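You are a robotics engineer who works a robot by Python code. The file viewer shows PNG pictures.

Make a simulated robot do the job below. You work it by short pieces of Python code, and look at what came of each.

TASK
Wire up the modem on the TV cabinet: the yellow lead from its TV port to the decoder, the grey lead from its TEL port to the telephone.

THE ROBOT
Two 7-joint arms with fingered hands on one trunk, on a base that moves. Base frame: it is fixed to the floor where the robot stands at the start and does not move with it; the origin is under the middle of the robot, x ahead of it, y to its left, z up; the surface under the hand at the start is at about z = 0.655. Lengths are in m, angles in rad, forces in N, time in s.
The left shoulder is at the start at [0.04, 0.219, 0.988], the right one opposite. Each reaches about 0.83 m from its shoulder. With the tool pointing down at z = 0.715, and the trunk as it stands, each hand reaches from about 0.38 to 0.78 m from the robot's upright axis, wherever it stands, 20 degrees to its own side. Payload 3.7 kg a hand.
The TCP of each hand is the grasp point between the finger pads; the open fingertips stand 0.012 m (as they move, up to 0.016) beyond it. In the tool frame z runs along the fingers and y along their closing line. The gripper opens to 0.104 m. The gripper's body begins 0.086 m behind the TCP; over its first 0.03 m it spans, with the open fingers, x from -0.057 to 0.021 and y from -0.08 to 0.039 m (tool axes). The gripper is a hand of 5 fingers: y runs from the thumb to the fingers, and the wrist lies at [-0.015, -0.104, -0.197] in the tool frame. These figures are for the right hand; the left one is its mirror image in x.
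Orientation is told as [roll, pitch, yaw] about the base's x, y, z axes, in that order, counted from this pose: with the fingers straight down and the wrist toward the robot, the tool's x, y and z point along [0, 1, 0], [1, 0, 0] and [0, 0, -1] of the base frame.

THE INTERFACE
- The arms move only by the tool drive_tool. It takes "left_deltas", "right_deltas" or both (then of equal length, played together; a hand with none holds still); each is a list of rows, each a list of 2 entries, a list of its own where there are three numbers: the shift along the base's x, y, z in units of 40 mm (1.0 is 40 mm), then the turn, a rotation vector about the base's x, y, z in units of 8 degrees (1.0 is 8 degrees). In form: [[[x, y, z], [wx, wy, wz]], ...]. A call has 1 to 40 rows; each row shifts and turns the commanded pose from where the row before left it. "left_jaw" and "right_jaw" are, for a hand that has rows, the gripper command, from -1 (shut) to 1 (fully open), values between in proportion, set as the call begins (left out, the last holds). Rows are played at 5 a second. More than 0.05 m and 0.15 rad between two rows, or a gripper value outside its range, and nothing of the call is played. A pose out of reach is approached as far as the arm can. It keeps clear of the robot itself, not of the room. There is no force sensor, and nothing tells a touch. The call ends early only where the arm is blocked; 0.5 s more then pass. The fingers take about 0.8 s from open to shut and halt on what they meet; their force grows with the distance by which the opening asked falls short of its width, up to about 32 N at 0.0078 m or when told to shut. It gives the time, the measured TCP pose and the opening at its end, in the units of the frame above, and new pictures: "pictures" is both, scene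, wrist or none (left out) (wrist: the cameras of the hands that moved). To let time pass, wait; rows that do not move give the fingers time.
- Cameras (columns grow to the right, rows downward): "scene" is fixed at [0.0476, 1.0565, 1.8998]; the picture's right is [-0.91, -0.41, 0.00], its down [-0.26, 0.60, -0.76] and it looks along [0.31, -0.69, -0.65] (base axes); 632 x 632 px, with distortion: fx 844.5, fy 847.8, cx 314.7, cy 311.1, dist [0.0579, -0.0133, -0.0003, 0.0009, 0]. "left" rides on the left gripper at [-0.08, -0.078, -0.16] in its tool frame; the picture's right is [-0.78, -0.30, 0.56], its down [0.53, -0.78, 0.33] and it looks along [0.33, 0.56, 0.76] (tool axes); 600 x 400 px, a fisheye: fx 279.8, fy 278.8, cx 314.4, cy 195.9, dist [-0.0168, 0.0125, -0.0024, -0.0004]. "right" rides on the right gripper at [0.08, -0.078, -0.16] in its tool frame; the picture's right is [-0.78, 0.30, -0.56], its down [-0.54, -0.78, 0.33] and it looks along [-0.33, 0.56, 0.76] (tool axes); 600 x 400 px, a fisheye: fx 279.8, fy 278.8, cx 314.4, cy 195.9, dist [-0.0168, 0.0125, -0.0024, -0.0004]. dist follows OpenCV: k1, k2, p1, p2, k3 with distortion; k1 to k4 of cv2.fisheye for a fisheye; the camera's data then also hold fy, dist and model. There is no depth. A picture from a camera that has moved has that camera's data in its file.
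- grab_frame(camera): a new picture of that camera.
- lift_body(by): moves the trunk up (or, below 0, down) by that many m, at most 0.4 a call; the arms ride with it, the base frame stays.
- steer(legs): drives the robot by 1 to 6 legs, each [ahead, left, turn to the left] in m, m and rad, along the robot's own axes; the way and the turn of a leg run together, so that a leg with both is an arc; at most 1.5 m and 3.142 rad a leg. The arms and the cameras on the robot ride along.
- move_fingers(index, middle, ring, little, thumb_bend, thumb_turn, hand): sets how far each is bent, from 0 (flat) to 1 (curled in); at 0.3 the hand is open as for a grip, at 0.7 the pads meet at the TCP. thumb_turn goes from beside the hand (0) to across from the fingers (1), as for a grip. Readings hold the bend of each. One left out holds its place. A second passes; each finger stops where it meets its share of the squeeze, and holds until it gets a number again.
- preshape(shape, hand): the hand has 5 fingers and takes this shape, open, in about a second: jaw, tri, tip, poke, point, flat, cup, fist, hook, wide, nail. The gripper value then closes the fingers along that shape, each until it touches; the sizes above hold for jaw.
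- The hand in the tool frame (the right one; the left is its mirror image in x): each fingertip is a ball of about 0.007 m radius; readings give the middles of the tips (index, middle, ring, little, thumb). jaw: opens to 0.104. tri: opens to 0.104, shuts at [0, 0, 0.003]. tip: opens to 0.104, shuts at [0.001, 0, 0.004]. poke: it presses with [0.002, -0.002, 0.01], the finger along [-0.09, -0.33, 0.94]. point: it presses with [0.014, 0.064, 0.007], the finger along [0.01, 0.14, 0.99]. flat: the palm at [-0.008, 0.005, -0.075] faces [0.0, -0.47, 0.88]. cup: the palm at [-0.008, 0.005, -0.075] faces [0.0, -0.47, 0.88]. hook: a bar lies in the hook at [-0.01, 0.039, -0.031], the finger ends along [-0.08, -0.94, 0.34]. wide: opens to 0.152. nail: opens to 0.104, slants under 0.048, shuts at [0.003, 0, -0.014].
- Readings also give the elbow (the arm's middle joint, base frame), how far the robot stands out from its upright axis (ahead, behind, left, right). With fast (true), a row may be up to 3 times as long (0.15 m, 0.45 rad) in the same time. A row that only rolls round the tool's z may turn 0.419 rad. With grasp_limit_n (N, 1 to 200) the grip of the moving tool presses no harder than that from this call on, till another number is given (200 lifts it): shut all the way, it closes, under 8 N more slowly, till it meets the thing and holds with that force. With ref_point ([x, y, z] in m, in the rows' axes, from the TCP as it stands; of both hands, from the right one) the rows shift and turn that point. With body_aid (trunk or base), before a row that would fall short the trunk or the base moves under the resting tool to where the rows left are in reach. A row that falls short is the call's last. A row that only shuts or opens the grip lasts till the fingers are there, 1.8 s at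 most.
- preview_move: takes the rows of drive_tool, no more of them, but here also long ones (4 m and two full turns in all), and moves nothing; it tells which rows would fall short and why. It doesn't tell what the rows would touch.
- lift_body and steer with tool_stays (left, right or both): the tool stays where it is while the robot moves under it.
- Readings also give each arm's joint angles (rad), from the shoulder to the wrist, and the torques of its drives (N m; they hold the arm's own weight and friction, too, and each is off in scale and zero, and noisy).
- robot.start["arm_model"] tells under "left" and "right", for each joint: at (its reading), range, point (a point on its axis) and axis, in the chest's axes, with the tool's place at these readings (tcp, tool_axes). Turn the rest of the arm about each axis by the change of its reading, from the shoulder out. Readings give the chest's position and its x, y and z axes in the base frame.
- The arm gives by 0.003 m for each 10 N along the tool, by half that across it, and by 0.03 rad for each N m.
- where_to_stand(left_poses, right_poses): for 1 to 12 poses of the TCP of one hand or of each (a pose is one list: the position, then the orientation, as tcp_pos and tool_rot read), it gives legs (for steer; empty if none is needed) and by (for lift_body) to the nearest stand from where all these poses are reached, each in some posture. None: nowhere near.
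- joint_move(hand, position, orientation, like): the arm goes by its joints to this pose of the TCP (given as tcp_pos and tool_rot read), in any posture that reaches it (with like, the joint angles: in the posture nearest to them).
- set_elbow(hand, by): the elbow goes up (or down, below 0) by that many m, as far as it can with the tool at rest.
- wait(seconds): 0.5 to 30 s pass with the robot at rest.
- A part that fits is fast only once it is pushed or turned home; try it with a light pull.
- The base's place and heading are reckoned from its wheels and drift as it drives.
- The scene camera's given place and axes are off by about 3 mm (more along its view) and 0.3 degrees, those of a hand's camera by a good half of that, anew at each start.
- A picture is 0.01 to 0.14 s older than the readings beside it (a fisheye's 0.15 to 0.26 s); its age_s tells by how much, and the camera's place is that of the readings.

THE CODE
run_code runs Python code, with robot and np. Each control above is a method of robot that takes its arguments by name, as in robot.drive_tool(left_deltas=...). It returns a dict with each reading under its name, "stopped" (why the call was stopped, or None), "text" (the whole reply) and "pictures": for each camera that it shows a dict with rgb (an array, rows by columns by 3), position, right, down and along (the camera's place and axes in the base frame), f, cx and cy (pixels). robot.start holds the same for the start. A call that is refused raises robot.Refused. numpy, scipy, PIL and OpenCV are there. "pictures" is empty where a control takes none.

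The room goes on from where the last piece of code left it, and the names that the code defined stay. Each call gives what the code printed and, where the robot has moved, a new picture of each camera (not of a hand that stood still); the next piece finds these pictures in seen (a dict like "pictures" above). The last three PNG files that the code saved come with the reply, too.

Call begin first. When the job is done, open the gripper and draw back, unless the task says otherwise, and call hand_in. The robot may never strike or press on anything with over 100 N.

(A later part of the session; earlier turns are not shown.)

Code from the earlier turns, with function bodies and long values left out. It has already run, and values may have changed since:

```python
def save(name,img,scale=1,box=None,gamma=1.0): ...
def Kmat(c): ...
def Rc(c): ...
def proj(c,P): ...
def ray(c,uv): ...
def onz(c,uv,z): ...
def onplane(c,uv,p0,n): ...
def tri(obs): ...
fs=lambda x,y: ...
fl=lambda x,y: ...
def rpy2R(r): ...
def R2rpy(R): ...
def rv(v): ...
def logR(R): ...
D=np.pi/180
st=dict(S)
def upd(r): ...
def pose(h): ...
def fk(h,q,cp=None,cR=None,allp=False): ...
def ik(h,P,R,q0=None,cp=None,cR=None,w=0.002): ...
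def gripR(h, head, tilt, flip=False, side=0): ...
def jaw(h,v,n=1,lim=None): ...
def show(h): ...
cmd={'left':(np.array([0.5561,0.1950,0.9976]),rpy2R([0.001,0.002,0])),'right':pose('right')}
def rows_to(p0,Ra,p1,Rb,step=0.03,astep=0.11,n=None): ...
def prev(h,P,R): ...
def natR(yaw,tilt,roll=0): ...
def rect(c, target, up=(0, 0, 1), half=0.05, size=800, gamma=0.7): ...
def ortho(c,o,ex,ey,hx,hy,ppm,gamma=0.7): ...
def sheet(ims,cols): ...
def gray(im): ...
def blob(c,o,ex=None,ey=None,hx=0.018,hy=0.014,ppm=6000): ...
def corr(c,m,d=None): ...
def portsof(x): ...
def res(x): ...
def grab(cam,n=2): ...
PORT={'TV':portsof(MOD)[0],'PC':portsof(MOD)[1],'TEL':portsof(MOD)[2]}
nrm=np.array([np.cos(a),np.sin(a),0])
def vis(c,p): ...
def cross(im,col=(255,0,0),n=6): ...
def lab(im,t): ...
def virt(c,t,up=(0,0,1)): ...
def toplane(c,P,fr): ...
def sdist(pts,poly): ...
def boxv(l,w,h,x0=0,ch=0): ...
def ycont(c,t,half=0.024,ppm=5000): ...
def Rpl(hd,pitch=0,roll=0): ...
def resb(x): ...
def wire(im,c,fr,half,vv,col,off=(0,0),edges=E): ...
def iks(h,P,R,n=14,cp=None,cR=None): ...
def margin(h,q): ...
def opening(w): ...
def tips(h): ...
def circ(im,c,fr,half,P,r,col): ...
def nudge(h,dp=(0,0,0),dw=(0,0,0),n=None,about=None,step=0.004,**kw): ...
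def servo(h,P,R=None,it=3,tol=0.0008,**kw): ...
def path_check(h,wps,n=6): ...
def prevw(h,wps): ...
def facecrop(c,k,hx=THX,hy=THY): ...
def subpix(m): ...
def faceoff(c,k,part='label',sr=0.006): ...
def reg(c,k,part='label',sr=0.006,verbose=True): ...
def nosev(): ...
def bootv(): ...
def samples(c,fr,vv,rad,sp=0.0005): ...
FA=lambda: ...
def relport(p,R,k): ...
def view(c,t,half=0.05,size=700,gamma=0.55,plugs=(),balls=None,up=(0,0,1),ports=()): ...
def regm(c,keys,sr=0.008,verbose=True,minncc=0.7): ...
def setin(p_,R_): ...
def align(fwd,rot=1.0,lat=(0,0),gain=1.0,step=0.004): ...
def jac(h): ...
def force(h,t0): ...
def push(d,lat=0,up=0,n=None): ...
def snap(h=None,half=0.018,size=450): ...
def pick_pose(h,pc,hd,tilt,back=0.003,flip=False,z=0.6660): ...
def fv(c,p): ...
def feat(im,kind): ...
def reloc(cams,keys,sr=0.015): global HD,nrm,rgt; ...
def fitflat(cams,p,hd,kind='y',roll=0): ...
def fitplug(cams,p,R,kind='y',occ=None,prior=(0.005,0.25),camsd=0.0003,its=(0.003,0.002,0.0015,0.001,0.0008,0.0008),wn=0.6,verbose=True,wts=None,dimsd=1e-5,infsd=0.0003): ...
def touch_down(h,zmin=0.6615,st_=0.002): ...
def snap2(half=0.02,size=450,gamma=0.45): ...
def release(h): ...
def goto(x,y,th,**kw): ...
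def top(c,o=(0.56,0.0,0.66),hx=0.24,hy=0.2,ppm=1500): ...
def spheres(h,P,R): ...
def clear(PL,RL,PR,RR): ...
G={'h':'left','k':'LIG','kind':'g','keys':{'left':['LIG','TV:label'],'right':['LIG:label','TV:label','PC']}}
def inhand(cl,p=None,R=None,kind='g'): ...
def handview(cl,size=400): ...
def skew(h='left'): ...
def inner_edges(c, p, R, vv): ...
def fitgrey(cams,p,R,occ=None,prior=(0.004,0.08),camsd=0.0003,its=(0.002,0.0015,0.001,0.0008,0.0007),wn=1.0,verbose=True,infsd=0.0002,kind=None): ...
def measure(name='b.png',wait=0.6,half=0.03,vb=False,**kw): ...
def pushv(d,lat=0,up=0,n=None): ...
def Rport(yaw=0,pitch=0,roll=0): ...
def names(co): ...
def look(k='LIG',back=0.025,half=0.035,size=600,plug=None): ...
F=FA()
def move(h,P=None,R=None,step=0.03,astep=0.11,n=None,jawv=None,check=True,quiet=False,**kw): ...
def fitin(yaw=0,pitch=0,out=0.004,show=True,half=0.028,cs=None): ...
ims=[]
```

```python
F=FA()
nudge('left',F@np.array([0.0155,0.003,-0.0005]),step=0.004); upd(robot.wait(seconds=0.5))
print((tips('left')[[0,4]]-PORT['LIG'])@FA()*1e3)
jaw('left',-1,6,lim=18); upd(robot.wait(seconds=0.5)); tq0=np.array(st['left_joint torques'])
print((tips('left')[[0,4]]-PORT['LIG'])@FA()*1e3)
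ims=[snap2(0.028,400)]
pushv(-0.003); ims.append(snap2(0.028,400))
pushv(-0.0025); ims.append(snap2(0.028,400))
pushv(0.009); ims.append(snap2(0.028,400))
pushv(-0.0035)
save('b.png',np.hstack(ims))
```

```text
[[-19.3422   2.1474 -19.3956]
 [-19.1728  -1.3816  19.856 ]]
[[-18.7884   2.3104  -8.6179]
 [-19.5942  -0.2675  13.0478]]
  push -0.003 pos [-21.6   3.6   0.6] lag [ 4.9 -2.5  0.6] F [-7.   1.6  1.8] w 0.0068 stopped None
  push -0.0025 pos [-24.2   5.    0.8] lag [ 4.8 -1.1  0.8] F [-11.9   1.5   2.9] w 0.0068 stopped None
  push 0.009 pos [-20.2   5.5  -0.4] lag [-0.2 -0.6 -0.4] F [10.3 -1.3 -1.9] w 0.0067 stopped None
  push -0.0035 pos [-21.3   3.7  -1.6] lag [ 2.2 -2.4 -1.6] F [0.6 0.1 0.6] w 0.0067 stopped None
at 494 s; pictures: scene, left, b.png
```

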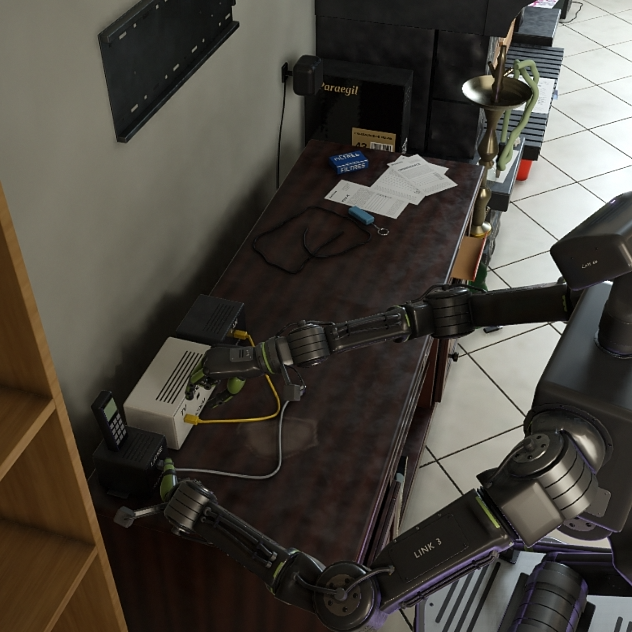

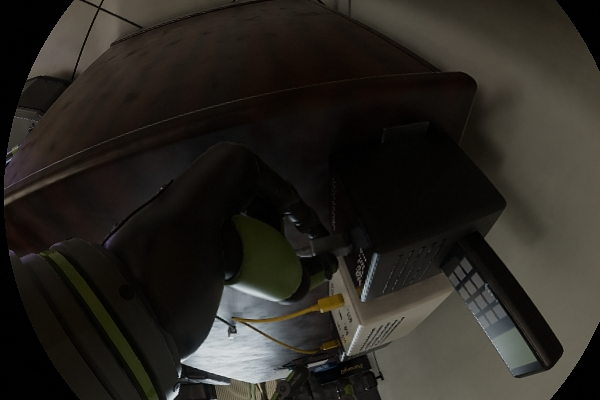

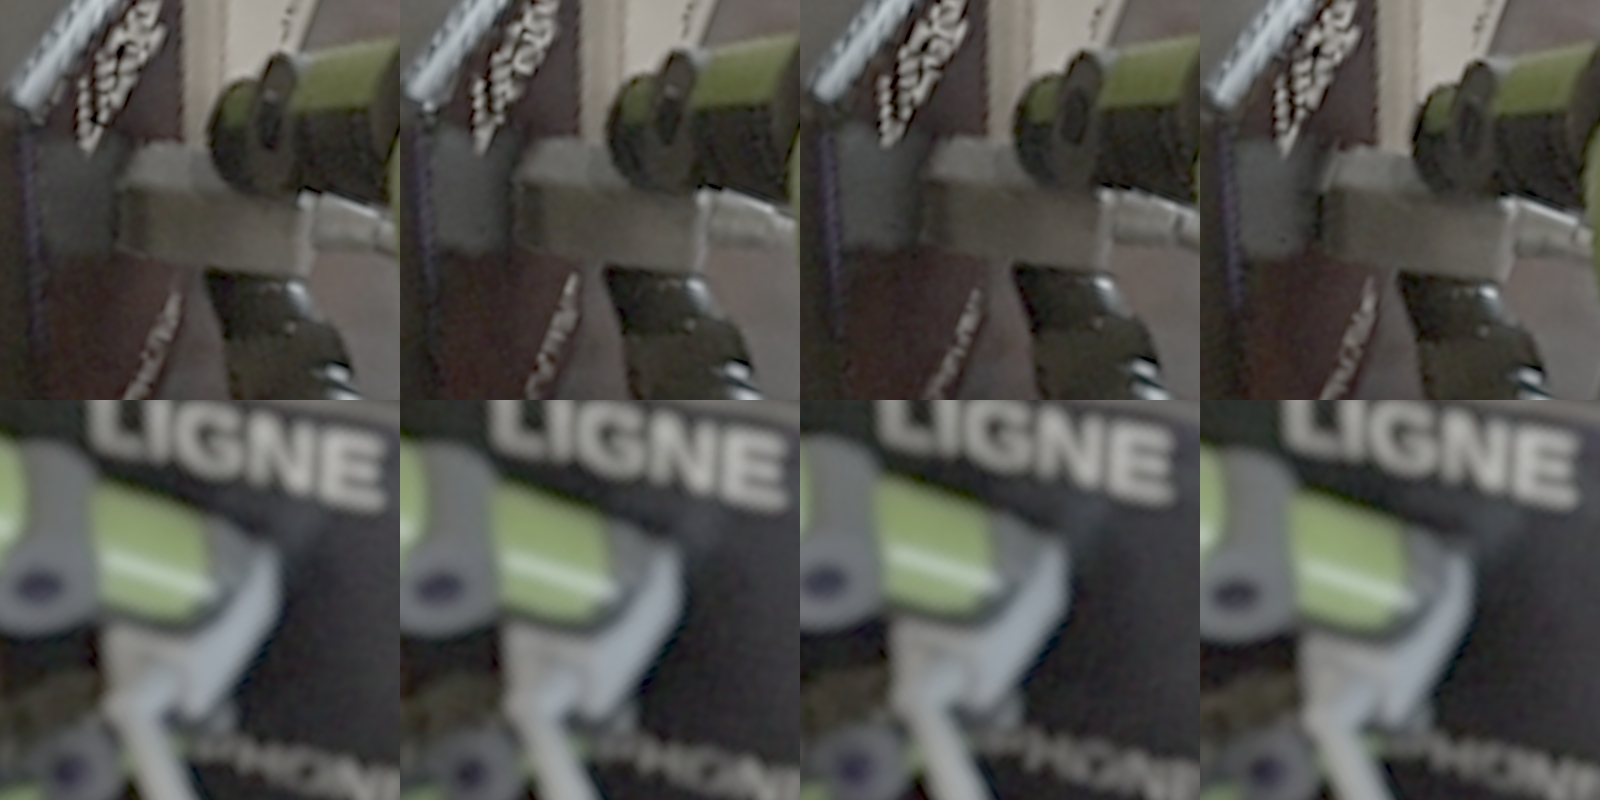

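```python
release('left')
upd(robot.wait(seconds=0.5))
show('left'); show('right')
cr=grab('right',3); cl=grab('left',3)
save('b.png',np.hstack([view(c,PORT['LIG']-nrm*0.02,0.05,600,0.45) for c in (cl,cr)]))
```

```text
[ 0.0014 -0.0003 -0.0005]
left tip w 0.0269 bend [0.59, 0.93, 0.95, 0.96, 0.59, 1.0] 
   tips [[-0.0004, 0.0193, 0.0035], [0.0093, -0.0047, -0.047], [0.0244, -0.0072, -0.0559], [0.0364, -0.0091, -0.0613], [0.0002, -0.0214, 0.0033]]
right tip w 0.0257 bend [0.59, 0.93, 0.95, 0.96, 0.61, 1.0] 
   tips [[-0.0002, 0.0209, 0.0035], [-0.0092, -0.0042, -0.0469], [-0.0246, -0.0079, -0.055], [-0.0372, -0.0092, -0.0624], [-0.0006, -0.021, 0.003]]
at 500 s; pictures: scene, left, b.png
```

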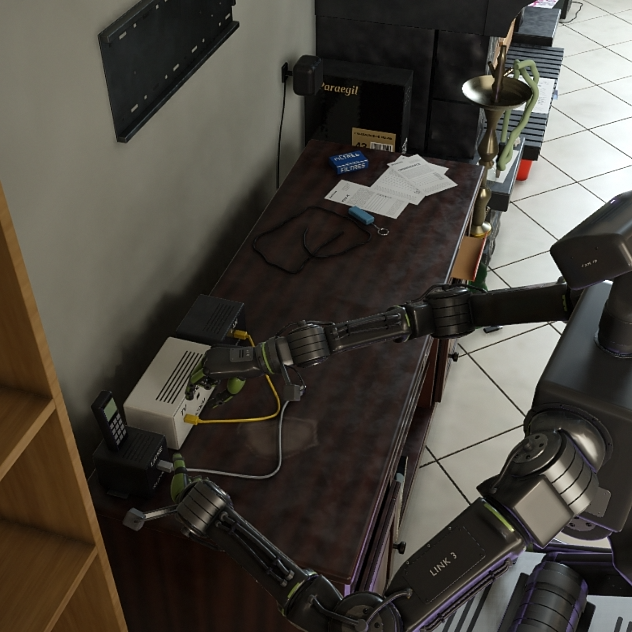

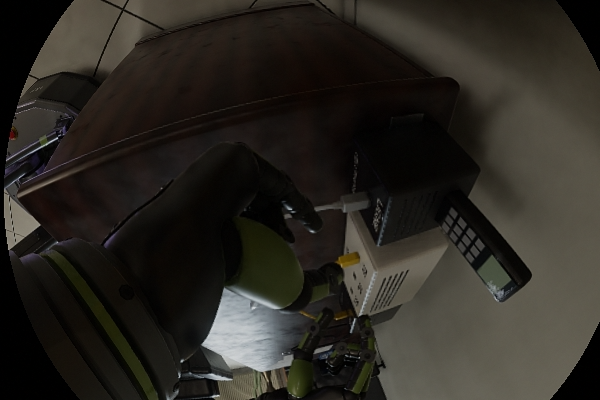

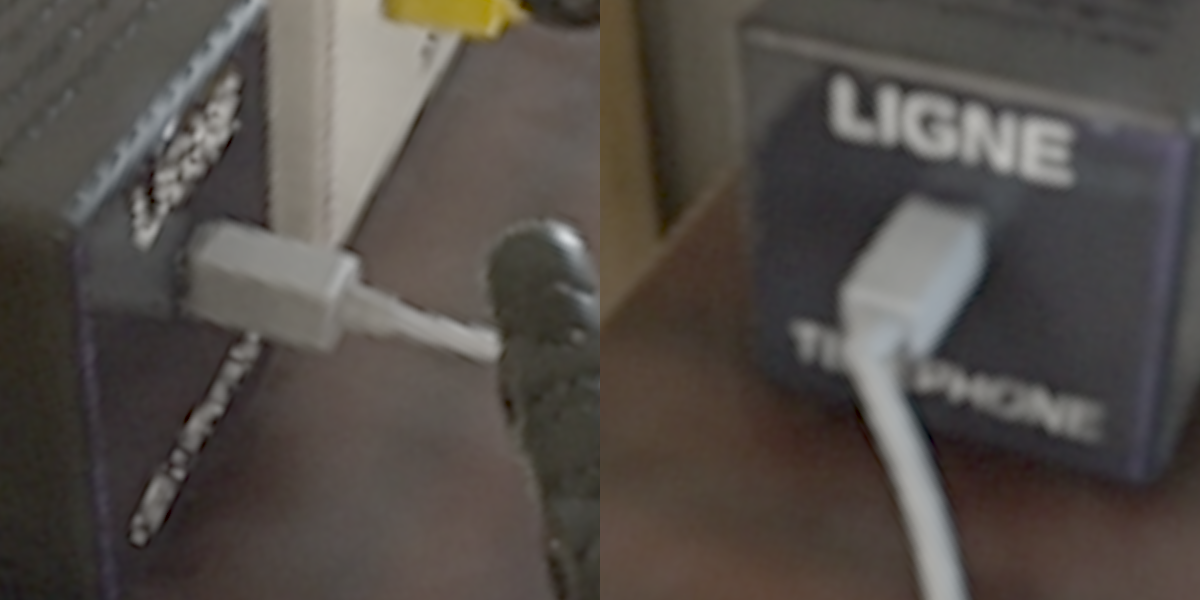

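```python
print(st['robot x, y, heading'],st['left_tcp_pos'],st['left_elbow'],st['right_tcp_pos'],st['right_elbow'])
wpsR=[((0.64,0.12,0.83),natR(22,28)),((0.60,-0.12,0.80),natR(10,20))]
path_check('right',wpsR); prevw('right',wpsR)
wpsL=[((0.60,0.31,0.84),cmd['left'][1]),((0.56,0.28,0.86),gripR('left',-30,28,side=-20))]
path_check('left',wpsL); prevw('left',wpsL)
print(clear(wpsL[-1][0],wpsL[-1][1],wpsR[-1][0],wpsR[-1][1]))
```

```text
[-0.001, 0.0483, -0.076] [0.641, 0.314, 0.7659] [0.2196, 0.5145, 0.8758] [0.6747, 0.1764, 0.7869] [0.3136, -0.146, 0.8692]
0.0 [ 1.29  0.04 -1.35  1.21  0.36 -0.77  0.98] [ 0.33 -0.19  0.91] [0.49 0.05 0.92]
0.0 [ 1.32  0.12 -1.33  1.37  0.42 -0.92  0.98] [ 0.33 -0.21  0.92] [0.47 0.04 0.96]
0.0 [ 1.21  0.41 -1.2   1.63  0.47 -1.04  0.9 ] [ 0.29 -0.3   0.89] [ 0.46 -0.06  0.95]
0.0 [ 1.15  0.68 -1.14  1.76  0.59 -1.04  0.84] [ 0.24 -0.38  0.89] [ 0.44 -0.16  0.95]
9 every row is in reach
right fingertips at the last pose, as now bent (base frame): [[0.619, -0.115, 0.804], [0.581, -0.131, 0.844], [0.577, -0.148, 0.85], [0.576, -0.16, 0.856], [0.58, -0.122, 0.791]]
0.0 [ 0.96  1.14 -0.93  1.54  1.73 -0.91  2.52] [0.21 0.54 0.91] [0.48 0.44 0.93]
0.0 [ 1.14  1.24 -1.1   1.65  1.79 -0.89  2.6 ] [0.19 0.55 0.95] [0.47 0.44 0.96]
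0.0 [ 1.37  1.15 -1.2   1.73  1.46 -1.25  2.4 ] [0.23 0.54 0.97] [0.47 0.38 1.02]
0.0 [ 1.68  1.04 -1.51  1.86  1.21 -1.47  2.19] [0.26 0.51 1.01] [0.45 0.3  1.05]
13 every row is in reach
left fingertips at the last pose, as now bent (base frame): [[0.573, 0.293, 0.849], [0.541, 0.302, 0.895], [0.524, 0.309, 0.896], [0.512, 0.314, 0.897], [0.554, 0.26, 0.864]]
0.2953195782148224
at 500 s; pictures: scene
```

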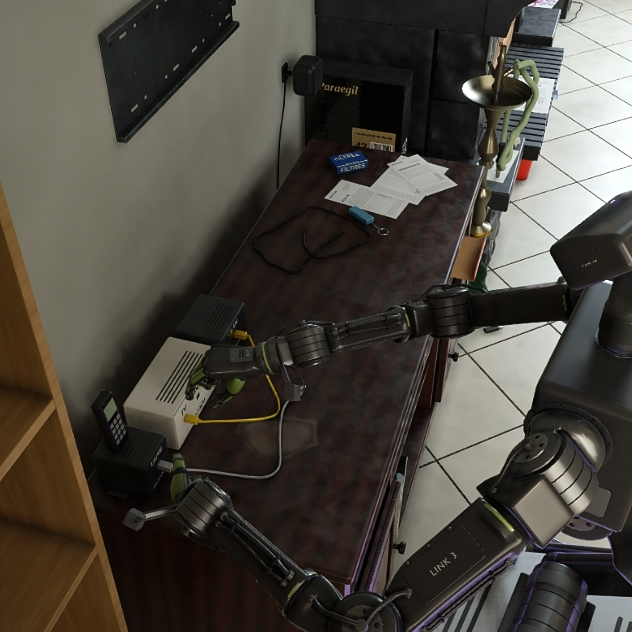

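```python
move('left',(0.61,0.31,0.81))
for P_,R_ in wpsR: move('right',P_,R_)
upd(robot.wait(seconds=0.6))
cr=grab('right',4); cl=grab('left',3)
save('a.png',top(cr,o=(0.58,0.08,0.66),hx=0.3,hy=0.2))
save('b.png',view(cr,np.array([0.555,-0.03,0.66]),0.05,700,0.5,up=(1,0,0)))
```

```text
left at [0.6132 0.309  0.8099] err mm [ 3.2 -1.  -0.1] deg [-0.03 -0.64  0.83] q [ 0.82  1.12 -0.74  1.61  1.63 -0.95  2.59] elb [0.1995, 0.5317, 0.8977]
right at [0.6397 0.1212 0.8297] err mm [-0.3  1.2 -0.3] deg [-0.13 -0.07  0.09] q [ 1.22  0.08 -1.18  1.37  0.36 -0.97  0.84] elb [0.322, -0.2055, 0.8892]
right at [ 0.5983 -0.1206  0.8019] err mm [-1.7 -0.6  1.9] deg [-0.34  0.06  0.08] q [ 1.12  0.67 -1.08  1.78  0.57 -1.08  0.81] elb [0.2435, -0.3712, 0.8864]
at 505 s; pictures: scene, right, left, a.png, b.png
```

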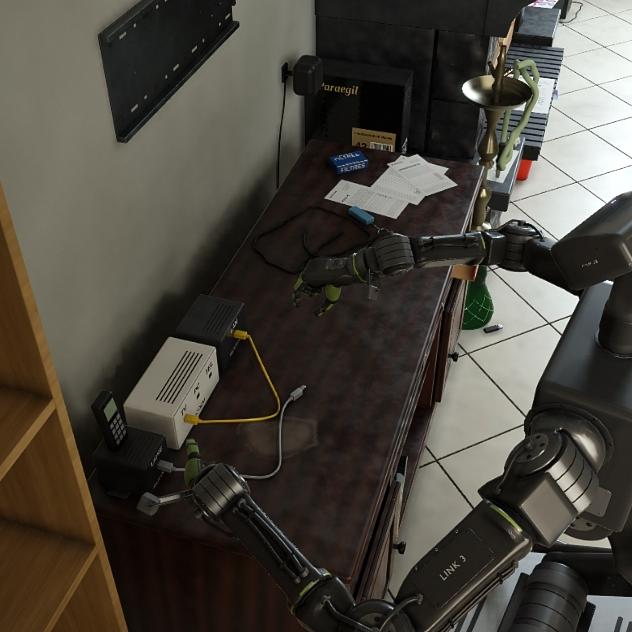

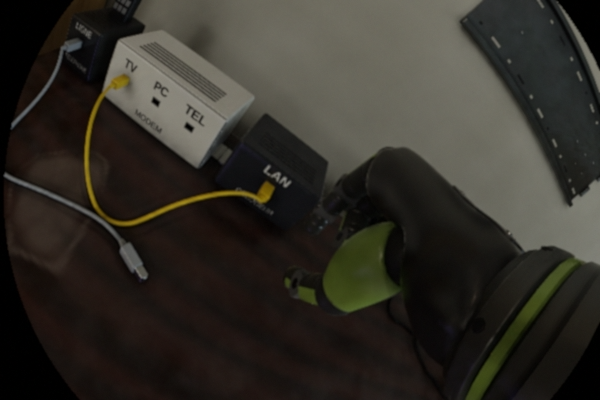

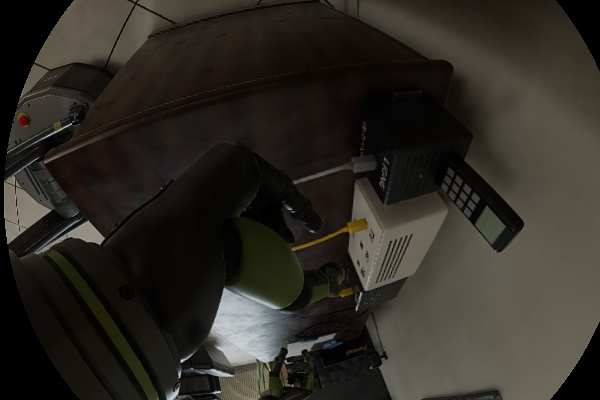

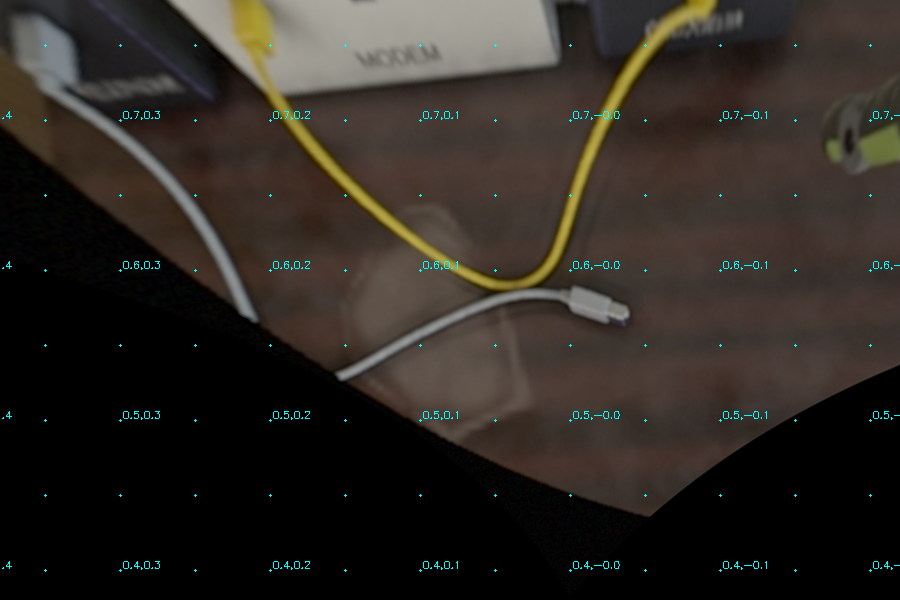

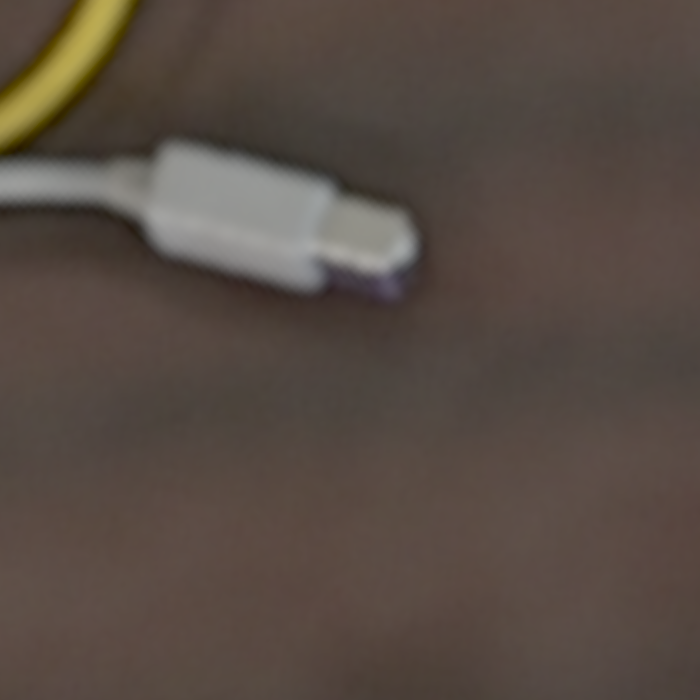

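```python
cs_=grab('scene',4)
res_=[]
for r0 in (0,-20,-40):
    pp,RR=fitplug([cr],np.array([0.577,-0.013,0.6625]),Rpl(-106*D,0,r0*D),kind='g',prior=(np.array([0.01,0.01,0.0005]),np.array([0.15,0.15,0.3])),camsd=0.001,wn=0.5)
    hd=np.arctan2(RR[1,0],RR[0,0])/D; ro=np.arctan2(RR[2,1],RR[2,2])/D
    print(pp,hd,np.arcsin(RR[2,0])/D,ro); res_.append((pp,RR))
save('b.png',np.hstack([view(cr,res_[0][0],0.03,450,0.5,up=(1,0,0),plugs=[x]) for x in res_]))
pc,hd=res_[1][0],np.arctan2(res_[1][1][1,0],res_[1][1][0,0])/D
Pp,Rp=pick_pose('left',pc,hd,28)
print(Pp,clear(Pp+[0,0,0.06],Rp,*cmd['right']),clear(Pp,Rp,*cmd['right']),clear(Pp+[0,0,0.06],Rp,np.array([0.62,-0.2,0.82]),natR(10,20)))
wpsL=[((0.58,0.22,0.82),gripR('left',-45,28,side=-45)),((0.577,0.08,0.79),gripR('left',-90,28,side=-10)),(Pp+[0,0,0.06],Rp),(Pp,Rp)]
path_check('left',wpsL); prevw('left',wpsL)
```

```text
(cams, p, R, kind='y', occ=None, prior=(0.005, 0.25), camsd=0.0003, its=(0.003, 0.002, 0.0015, 0.001, 0.0008, 0.0008), wn=0.6, verbose=True, wts=None, dimsd=1e-05, infsd=0.0003)
  fit n [94, 43] sd [1.1  1.04 0.5 ] [3.2 2.9 1. ] offs [ 0. -0.] infl [0.01]
[ 0.5756 -0.0143  0.6625] -107.83031772287967 -1.6260338345062397 -2.3943223946736296
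  fit n [93, 45] sd [1.1  1.03 0.5 ] [3.1 3.5 1.1] offs [-0.  0.] infl [-0.23]
[ 0.5757 -0.0141  0.6625] -107.46211227088877 -2.7502350679362624 -7.580803118659007
  fit n [95, 50] sd [1.1  1.03 0.5 ] [2.9 4.9 1.3] offs [ 0.  -0.1] infl [-0.49]
[ 0.5759 -0.0141  0.6625] -108.37822350230184 -2.281498427815184 -43.47427473883151
[ 0.5771 -0.0096  0.666 ] 0.04441454940115299 0.0698189264698755 0.11602012679770585
0.0 [ 1.21  1.05 -1.1   1.5   1.69 -1.17  2.1 ] [0.24 0.52 0.94] [0.51 0.4  0.97]
0.0 [ 1.5   0.89 -1.38  1.45  1.64 -1.33  1.73] [0.29 0.48 0.98] [0.54 0.33 1.01]
0.0 [ 1.42  0.78 -1.33  1.56  1.4  -1.21  1.51] [0.31 0.45 0.96] [0.52 0.25 0.99]
0.0 [ 1.33  0.64 -1.28  1.6   1.17 -1.11  1.23] [0.33 0.42 0.93] [0.5  0.19 0.97]
0.0 [ 1.2   0.54 -1.21  1.54  1.07 -1.03  1.08] [0.33 0.39 0.89] [0.5  0.15 0.93]
0.0 [ 1.1   0.42 -1.16  1.45  1.01 -0.92  0.88] [0.33 0.36 0.86] [0.51 0.12 0.89]
0.0 [ 1.04  0.4  -1.15  1.41  0.97 -0.88  0.84] [0.33 0.35 0.84] [0.51 0.12 0.86]
0.0 [ 0.98  0.38 -1.13  1.36  0.94 -0.84  0.8 ] [0.32 0.35 0.83] [0.51 0.12 0.83]
22 every row is in reach
left fingertips at the last pose, as now bent (base frame): [[0.598, -0.019, 0.662], [0.586, 0.019, 0.703], [0.588, 0.038, 0.703], [0.59, 0.05, 0.703], [0.559, -0.006, 0.663]]
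at 505 s; pictures: scene, b.png
```

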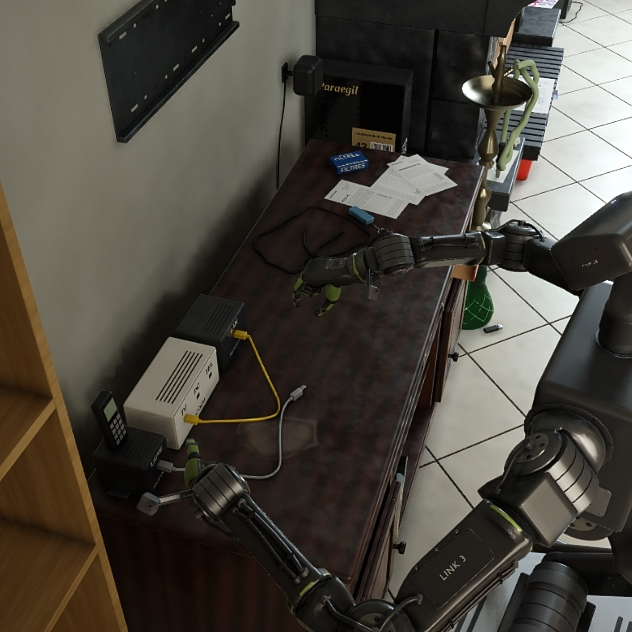

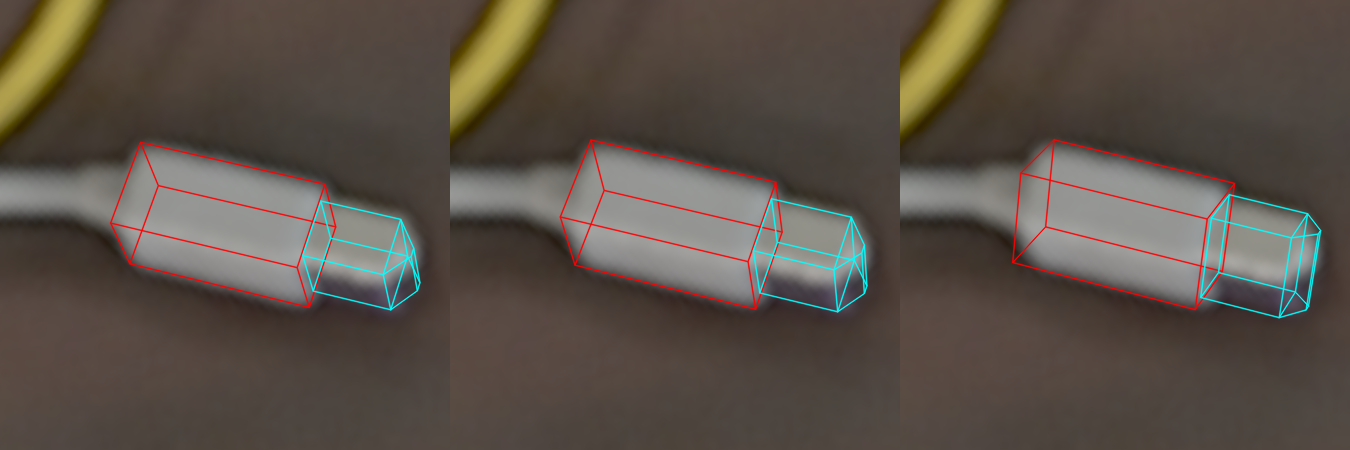

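```python
cr0=cr
move('right',(0.62,-0.2,0.82),natR(10,20))
for P_,R_ in wpsL[:3]: move('left',P_,R_)
upd(robot.wait(seconds=0.6))
cl=grab('left',4); cr=grab('right',4)
print(cl['position'],cr['position'])
save('b.png',np.vstack([np.hstack([view(c,res_[0][0],0.03,500,0.6,up=(1,0,0),plugs=pl) for c in (cl,cr)]) for pl in ([res_[0]],[])]))
```

```text
right at [ 0.6176 -0.1995  0.822 ] err mm [-2.4  0.5  2. ] deg [-0.34  0.06 -0.03] q [ 1.15  0.8  -1.04  1.67  0.78 -0.95  0.61] elb [0.2208, -0.4043, 0.9074]
left at [0.5832 0.2176 0.8178] err mm [ 3.2 -2.4 -2.2] deg [-0.91 -0.36 -0.09] q [ 1.21  0.82 -0.93  1.46  1.42 -1.52  1.72] elb [0.2925, 0.4636, 0.9211]
left at [0.5814 0.0781 0.7892] err mm [ 4.4 -1.9 -0.8] deg [-0.98  0.09 -0.34] q [ 1.21  0.6  -1.09  1.59  1.1  -1.2   1.17] elb [0.3252, 0.4098, 0.9033]
left at [ 0.5799 -0.0133  0.7242] err mm [ 2.8 -3.7 -1.8] deg [-0.66  0.63 -0.76] q [ 1.11  0.42 -1.18  1.43  1.04 -0.9   0.86] elb [0.3344, 0.3574, 0.8669]
[0.5081 0.0158 0.9002] [ 0.4806 -0.1451  0.9455]
at 514 s; pictures: scene, right, left, b.png
```

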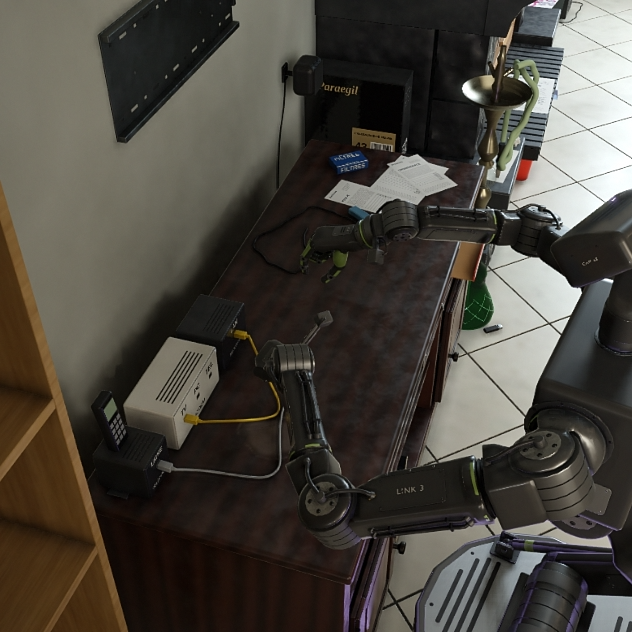

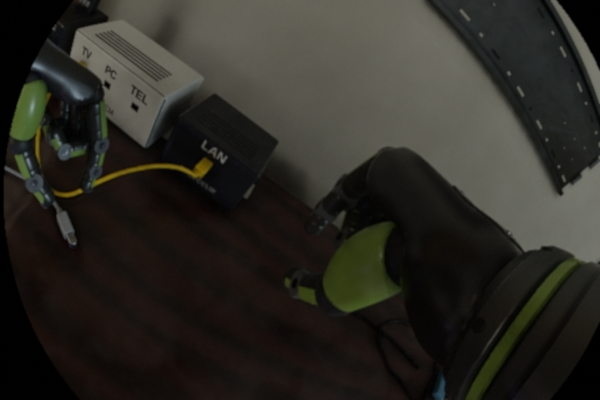

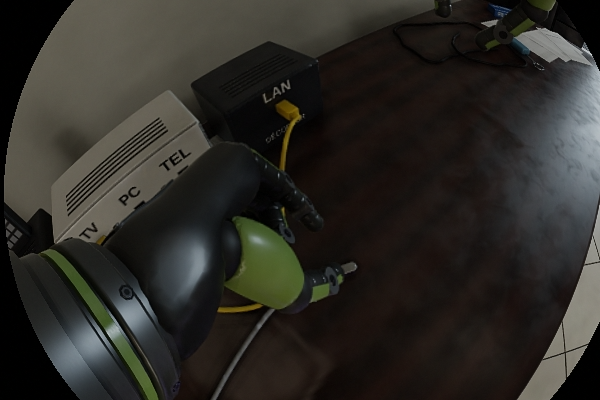

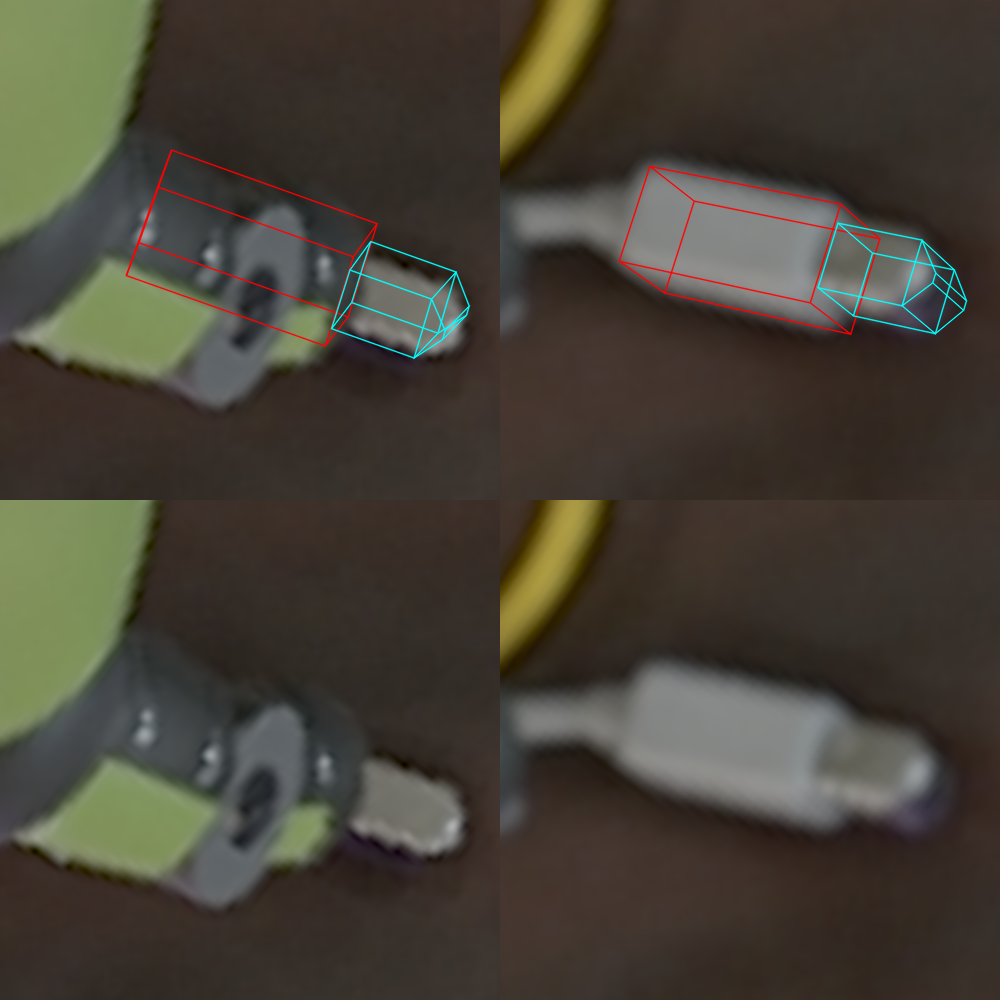

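```python
pc=np.array([0.5762,-0.0148,0.6607]); hd=-107.6
Pp,Rp=pick_pose('left',pc,hd,28)
move('left',Pp+[0,0,0.02],Rp,step=0.015); servo('left',Pp+[0,0,0.02],Rp); upd(robot.wait(seconds=0.6))
cl=grab('left',4); cr=grab('right',4)
th=tips('left')[4]
for r0 in (0,-15):
    pp,RR=fitplug([cl,cr,cr0],pc,Rpl(hd*D,0,r0*D),kind='g',occ=None,prior=(np.array([0.01,0.01,0.0005]),np.array([0.1,0.1,0.3])),camsd=0.0015,wn=0.5)
    print(pp,np.arctan2(RR[1,0],RR[0,0])/D,np.arcsin(RR[2,0])/D,np.arctan2(RR[2,1],RR[2,2])/D)
pc2,hd2,R2_=fitflat([cl],pc,hd,kind='g'); print(pc2,hd2)
save('b.png',np.vstack([np.hstack([view(c,pc2,0.03,500,0.6,up=(1,0,0),plugs=pl,balls=tips('left')[[0,4]] if pl else None) for c in (cl,cr)]) for pl in ([(pc2,R2_)],[])]))
```

```text
left at [ 0.5812 -0.0116  0.6856] err mm [ 3.6 -1.2 -0.4] deg [-0.66  0.63 -0.5 ] q [ 1.05  0.4  -1.19  1.36  1.02 -0.83  0.81] elb [0.3263, 0.3473, 0.8512]
servo left [ 0.5779 -0.0098  0.6858] err [ 0.3  0.6 -0.2] cmd-off [-3.1  2.5  0. ]
  fit n [101, 52, 95, 34, 97, 41] sd [0.92 0.91 0.49] [1.6 1.1 0.5] offs [-0.9 -0.7  0.1  1.3 -0.   0.2] infl [-1.35  0.4   0.38]
[ 0.576  -0.0143  0.6607] -108.71273755626048 0.8978777908089532 3.1888831821483006
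  fit n [92, 53, 95, 36, 96, 41] sd [0.92 0.9  0.49] [1.6 1.1 0.5] offs [-1.  -0.8  0.1  1.4 -0.1  0.3] infl [-1.41  0.27  0.25]
[ 0.576  -0.0142  0.6607] -108.12971712293484 -0.7811873600153224 0.9445215764939467
  fit n [83, 34] sd [1.07 0.99 0.2 ] [0.2 0.2 0.6] offs [-0.  0.] infl [-0.99]
[ 0.5757 -0.0126  0.6607] -109.31196557663975
at 518 s; pictures: scene, left, b.png
```

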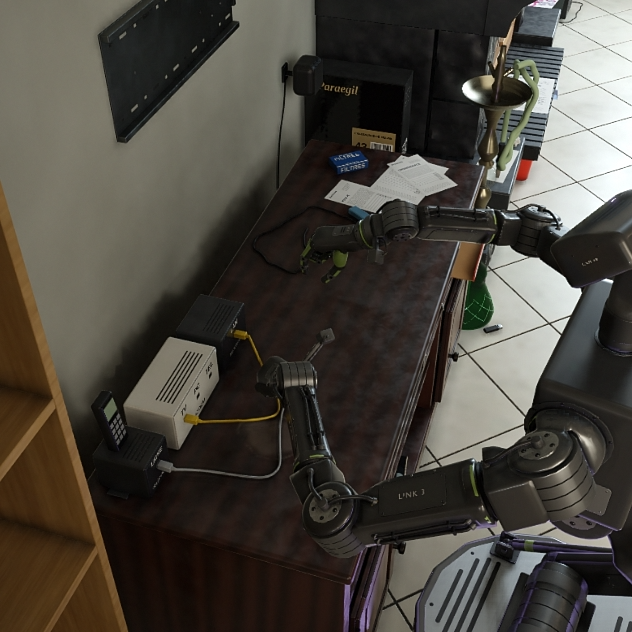

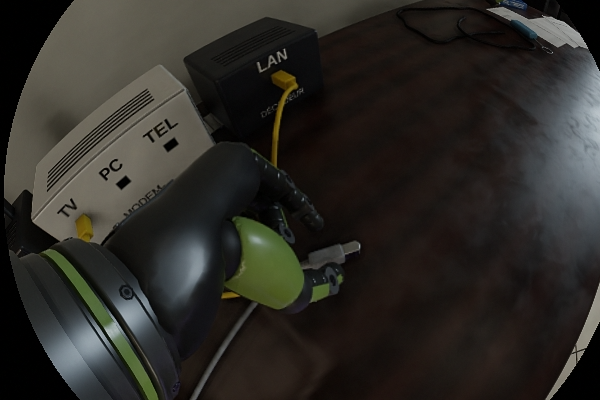

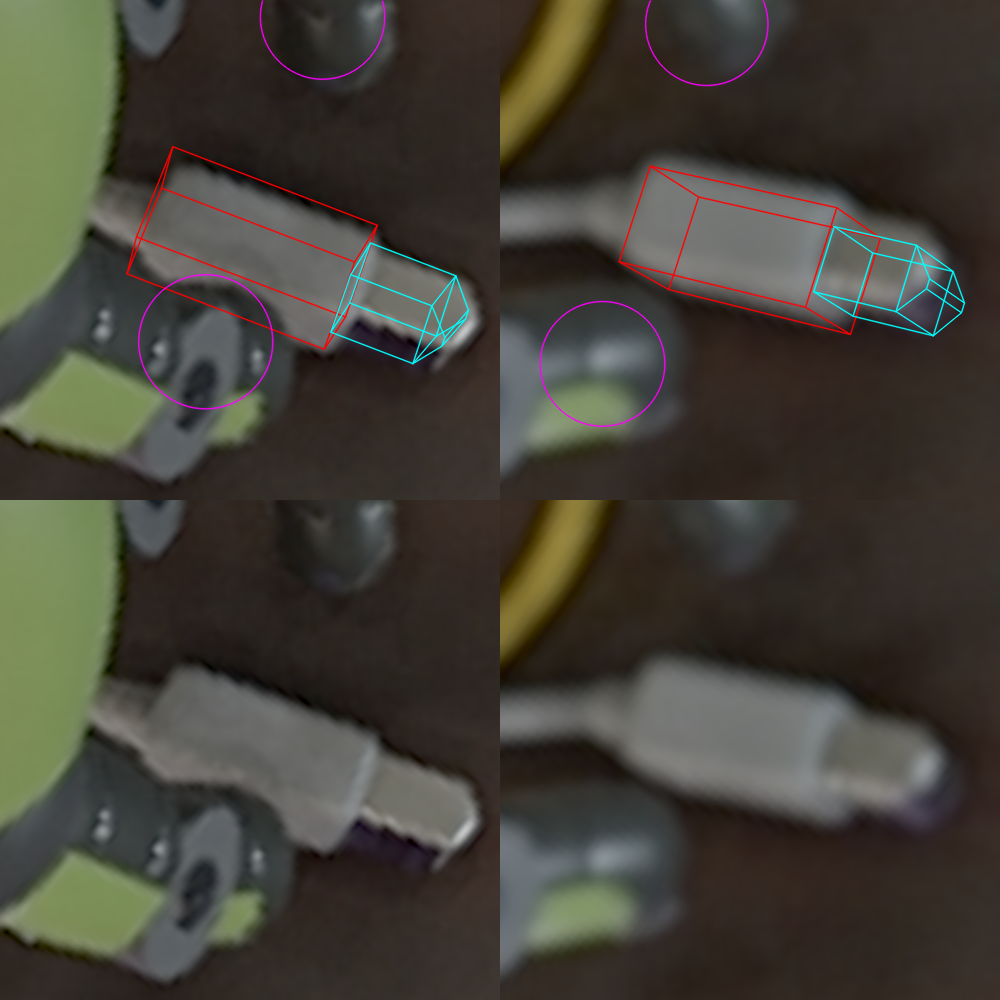

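```python
pc=np.array([0.576,-0.0136,0.6607]); hd=-108.6
Pp,Rp=pick_pose('left',pc,hd,28,back=0.0035)
off_=cmd['left'][0]-pose('left')[0]; off_[2]=0
move('left',Pp+off_+[0,0,0.006],Rp,step=0.005); servo('left',Pp+[0,0,0.006],Rp)
touch_down('left')
nudge('left',(0,0,0.002))
upd(robot.wait(seconds=0.5))
print(pose('left')[0],Pp,tips('left')[[0,4]])
cl=grab('left',3); cr=grab('right',3)
save('b.png',np.hstack([view(c,pc,0.03,500,0.6,up=(1,0,0),balls=tips('left')[[0,4]]) for c in (cl,cr)]))
```

```text
left at [ 0.5773 -0.0088  0.6703] err mm [ 3.2 -2.  -1.7] deg [-0.61  0.75 -0.42] q [ 1.04  0.42 -1.22  1.36  1.04 -0.79  0.79] elb [0.3281, 0.3522, 0.8433]
servo left [ 0.5778 -0.009   0.6725] err [ 0.2 -0.3  0.5] cmd-off [-3.2  2.   1.7]
  cmd 0.6717 z 0.6712 F [-0.9 -0.   1.3]
  cmd 0.6697 z 0.6690 F [ 1.5 -2.3 -1. ]
  cmd 0.6677 z 0.6680 F [-1.6  0.6  0.5]
  cmd 0.6657 z 0.6677 F [ 2.5 -3.4 -4.4]
  cmd 0.6637 z 0.6680 F [ 3.7 -5.1 -8.5]
[ 0.578  -0.008   0.6671] [ 0.5776 -0.0087  0.666 ] [[ 0.5957 -0.016   0.6643]
 [ 0.5575 -0.0028  0.6637]]
at 523 s; pictures: scene, left, b.png
```

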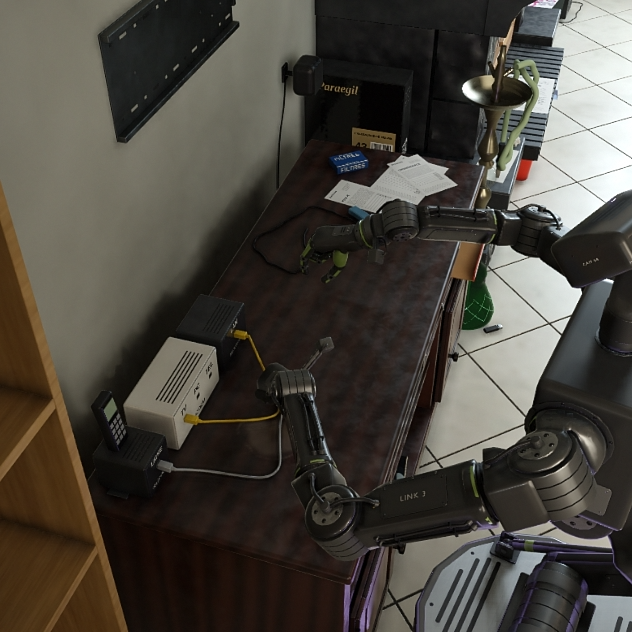

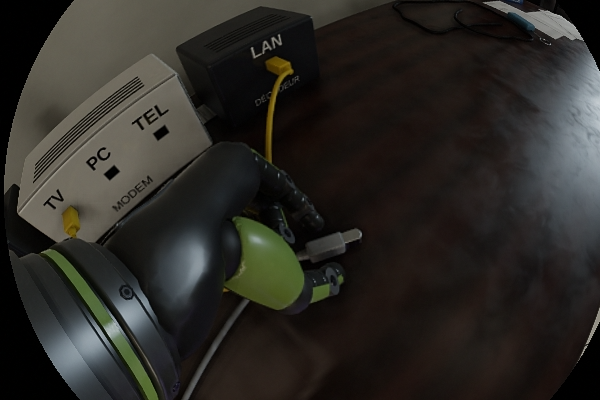

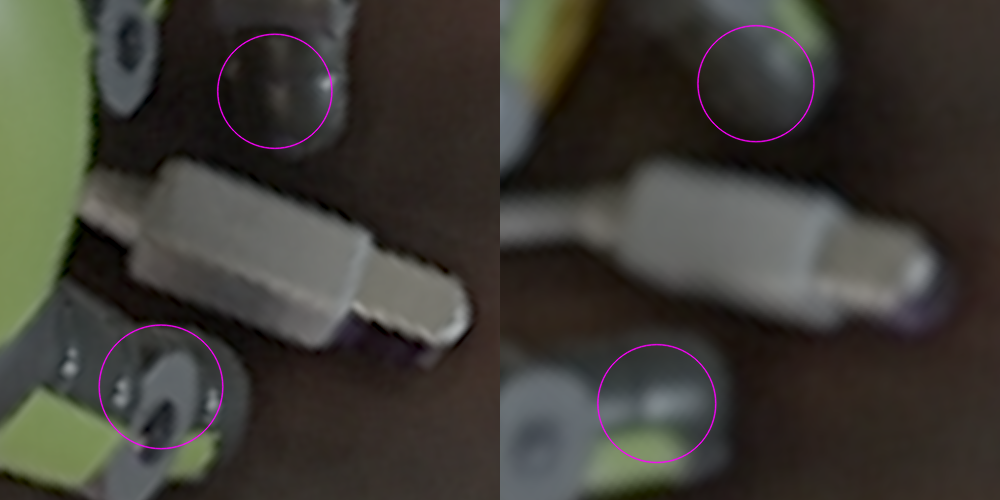

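```python
G={'h':'left','k':'TEL','kind':'g','keys':{'left':['TEL','PC'],'right':['TEL','PC','LAN:label']}}
nudge('left',(0,0,0.001))
jaw('left',-1,7,lim=16); print(st['left_width'],skew(),st['left_fingertips'][0],st['left_fingertips'][4])
P1,Rt=pose('left')
move('left',cmd['left'][0]+[0,0,0.03],step=0.008); upd(robot.wait(seconds=0.5))
cl=grab('left',4); cr=grab('right',3)
P2=pose('left')[0]
p_,R_=inhand(cl,pc+(P2-P1)+Rt@np.array([0,-0.001,0]),Rpl(hd*D,0,0)); setin(p_,R_)
print(st['left_width'],skew())
save('b.png',np.hstack([view(c,p_,0.03,500,0.6,up=(1,0,0),plugs=[(p_,R_)]) for c in (cl,cr)]+[view(cl,p_,0.03,500,0.6,up=(1,0,0))]))
```

```text
0.0081 0.0014 [-0.0025, 0.0115, 0.0042] [-0.0011, -0.0099, 0.0015]
left at [ 0.5764 -0.0088  0.6952] err mm [ 2.  -2.1 -1.5] deg [-0.79  0.63 -0.33] q [ 1.06  0.43 -1.2   1.42  1.01 -0.84  0.84] elb [0.3308, 0.3572, 0.8539]
  in hand: pos [-2.2  0.4  7.6] axis [-0.885  0.01   0.465] tips [-0.0012, 0.0107, 0.0035] [-0.001, -0.0108, 0.0034]
0.0073 0.00019999999999999987
at 528 s; pictures: scene, left, b.png
```

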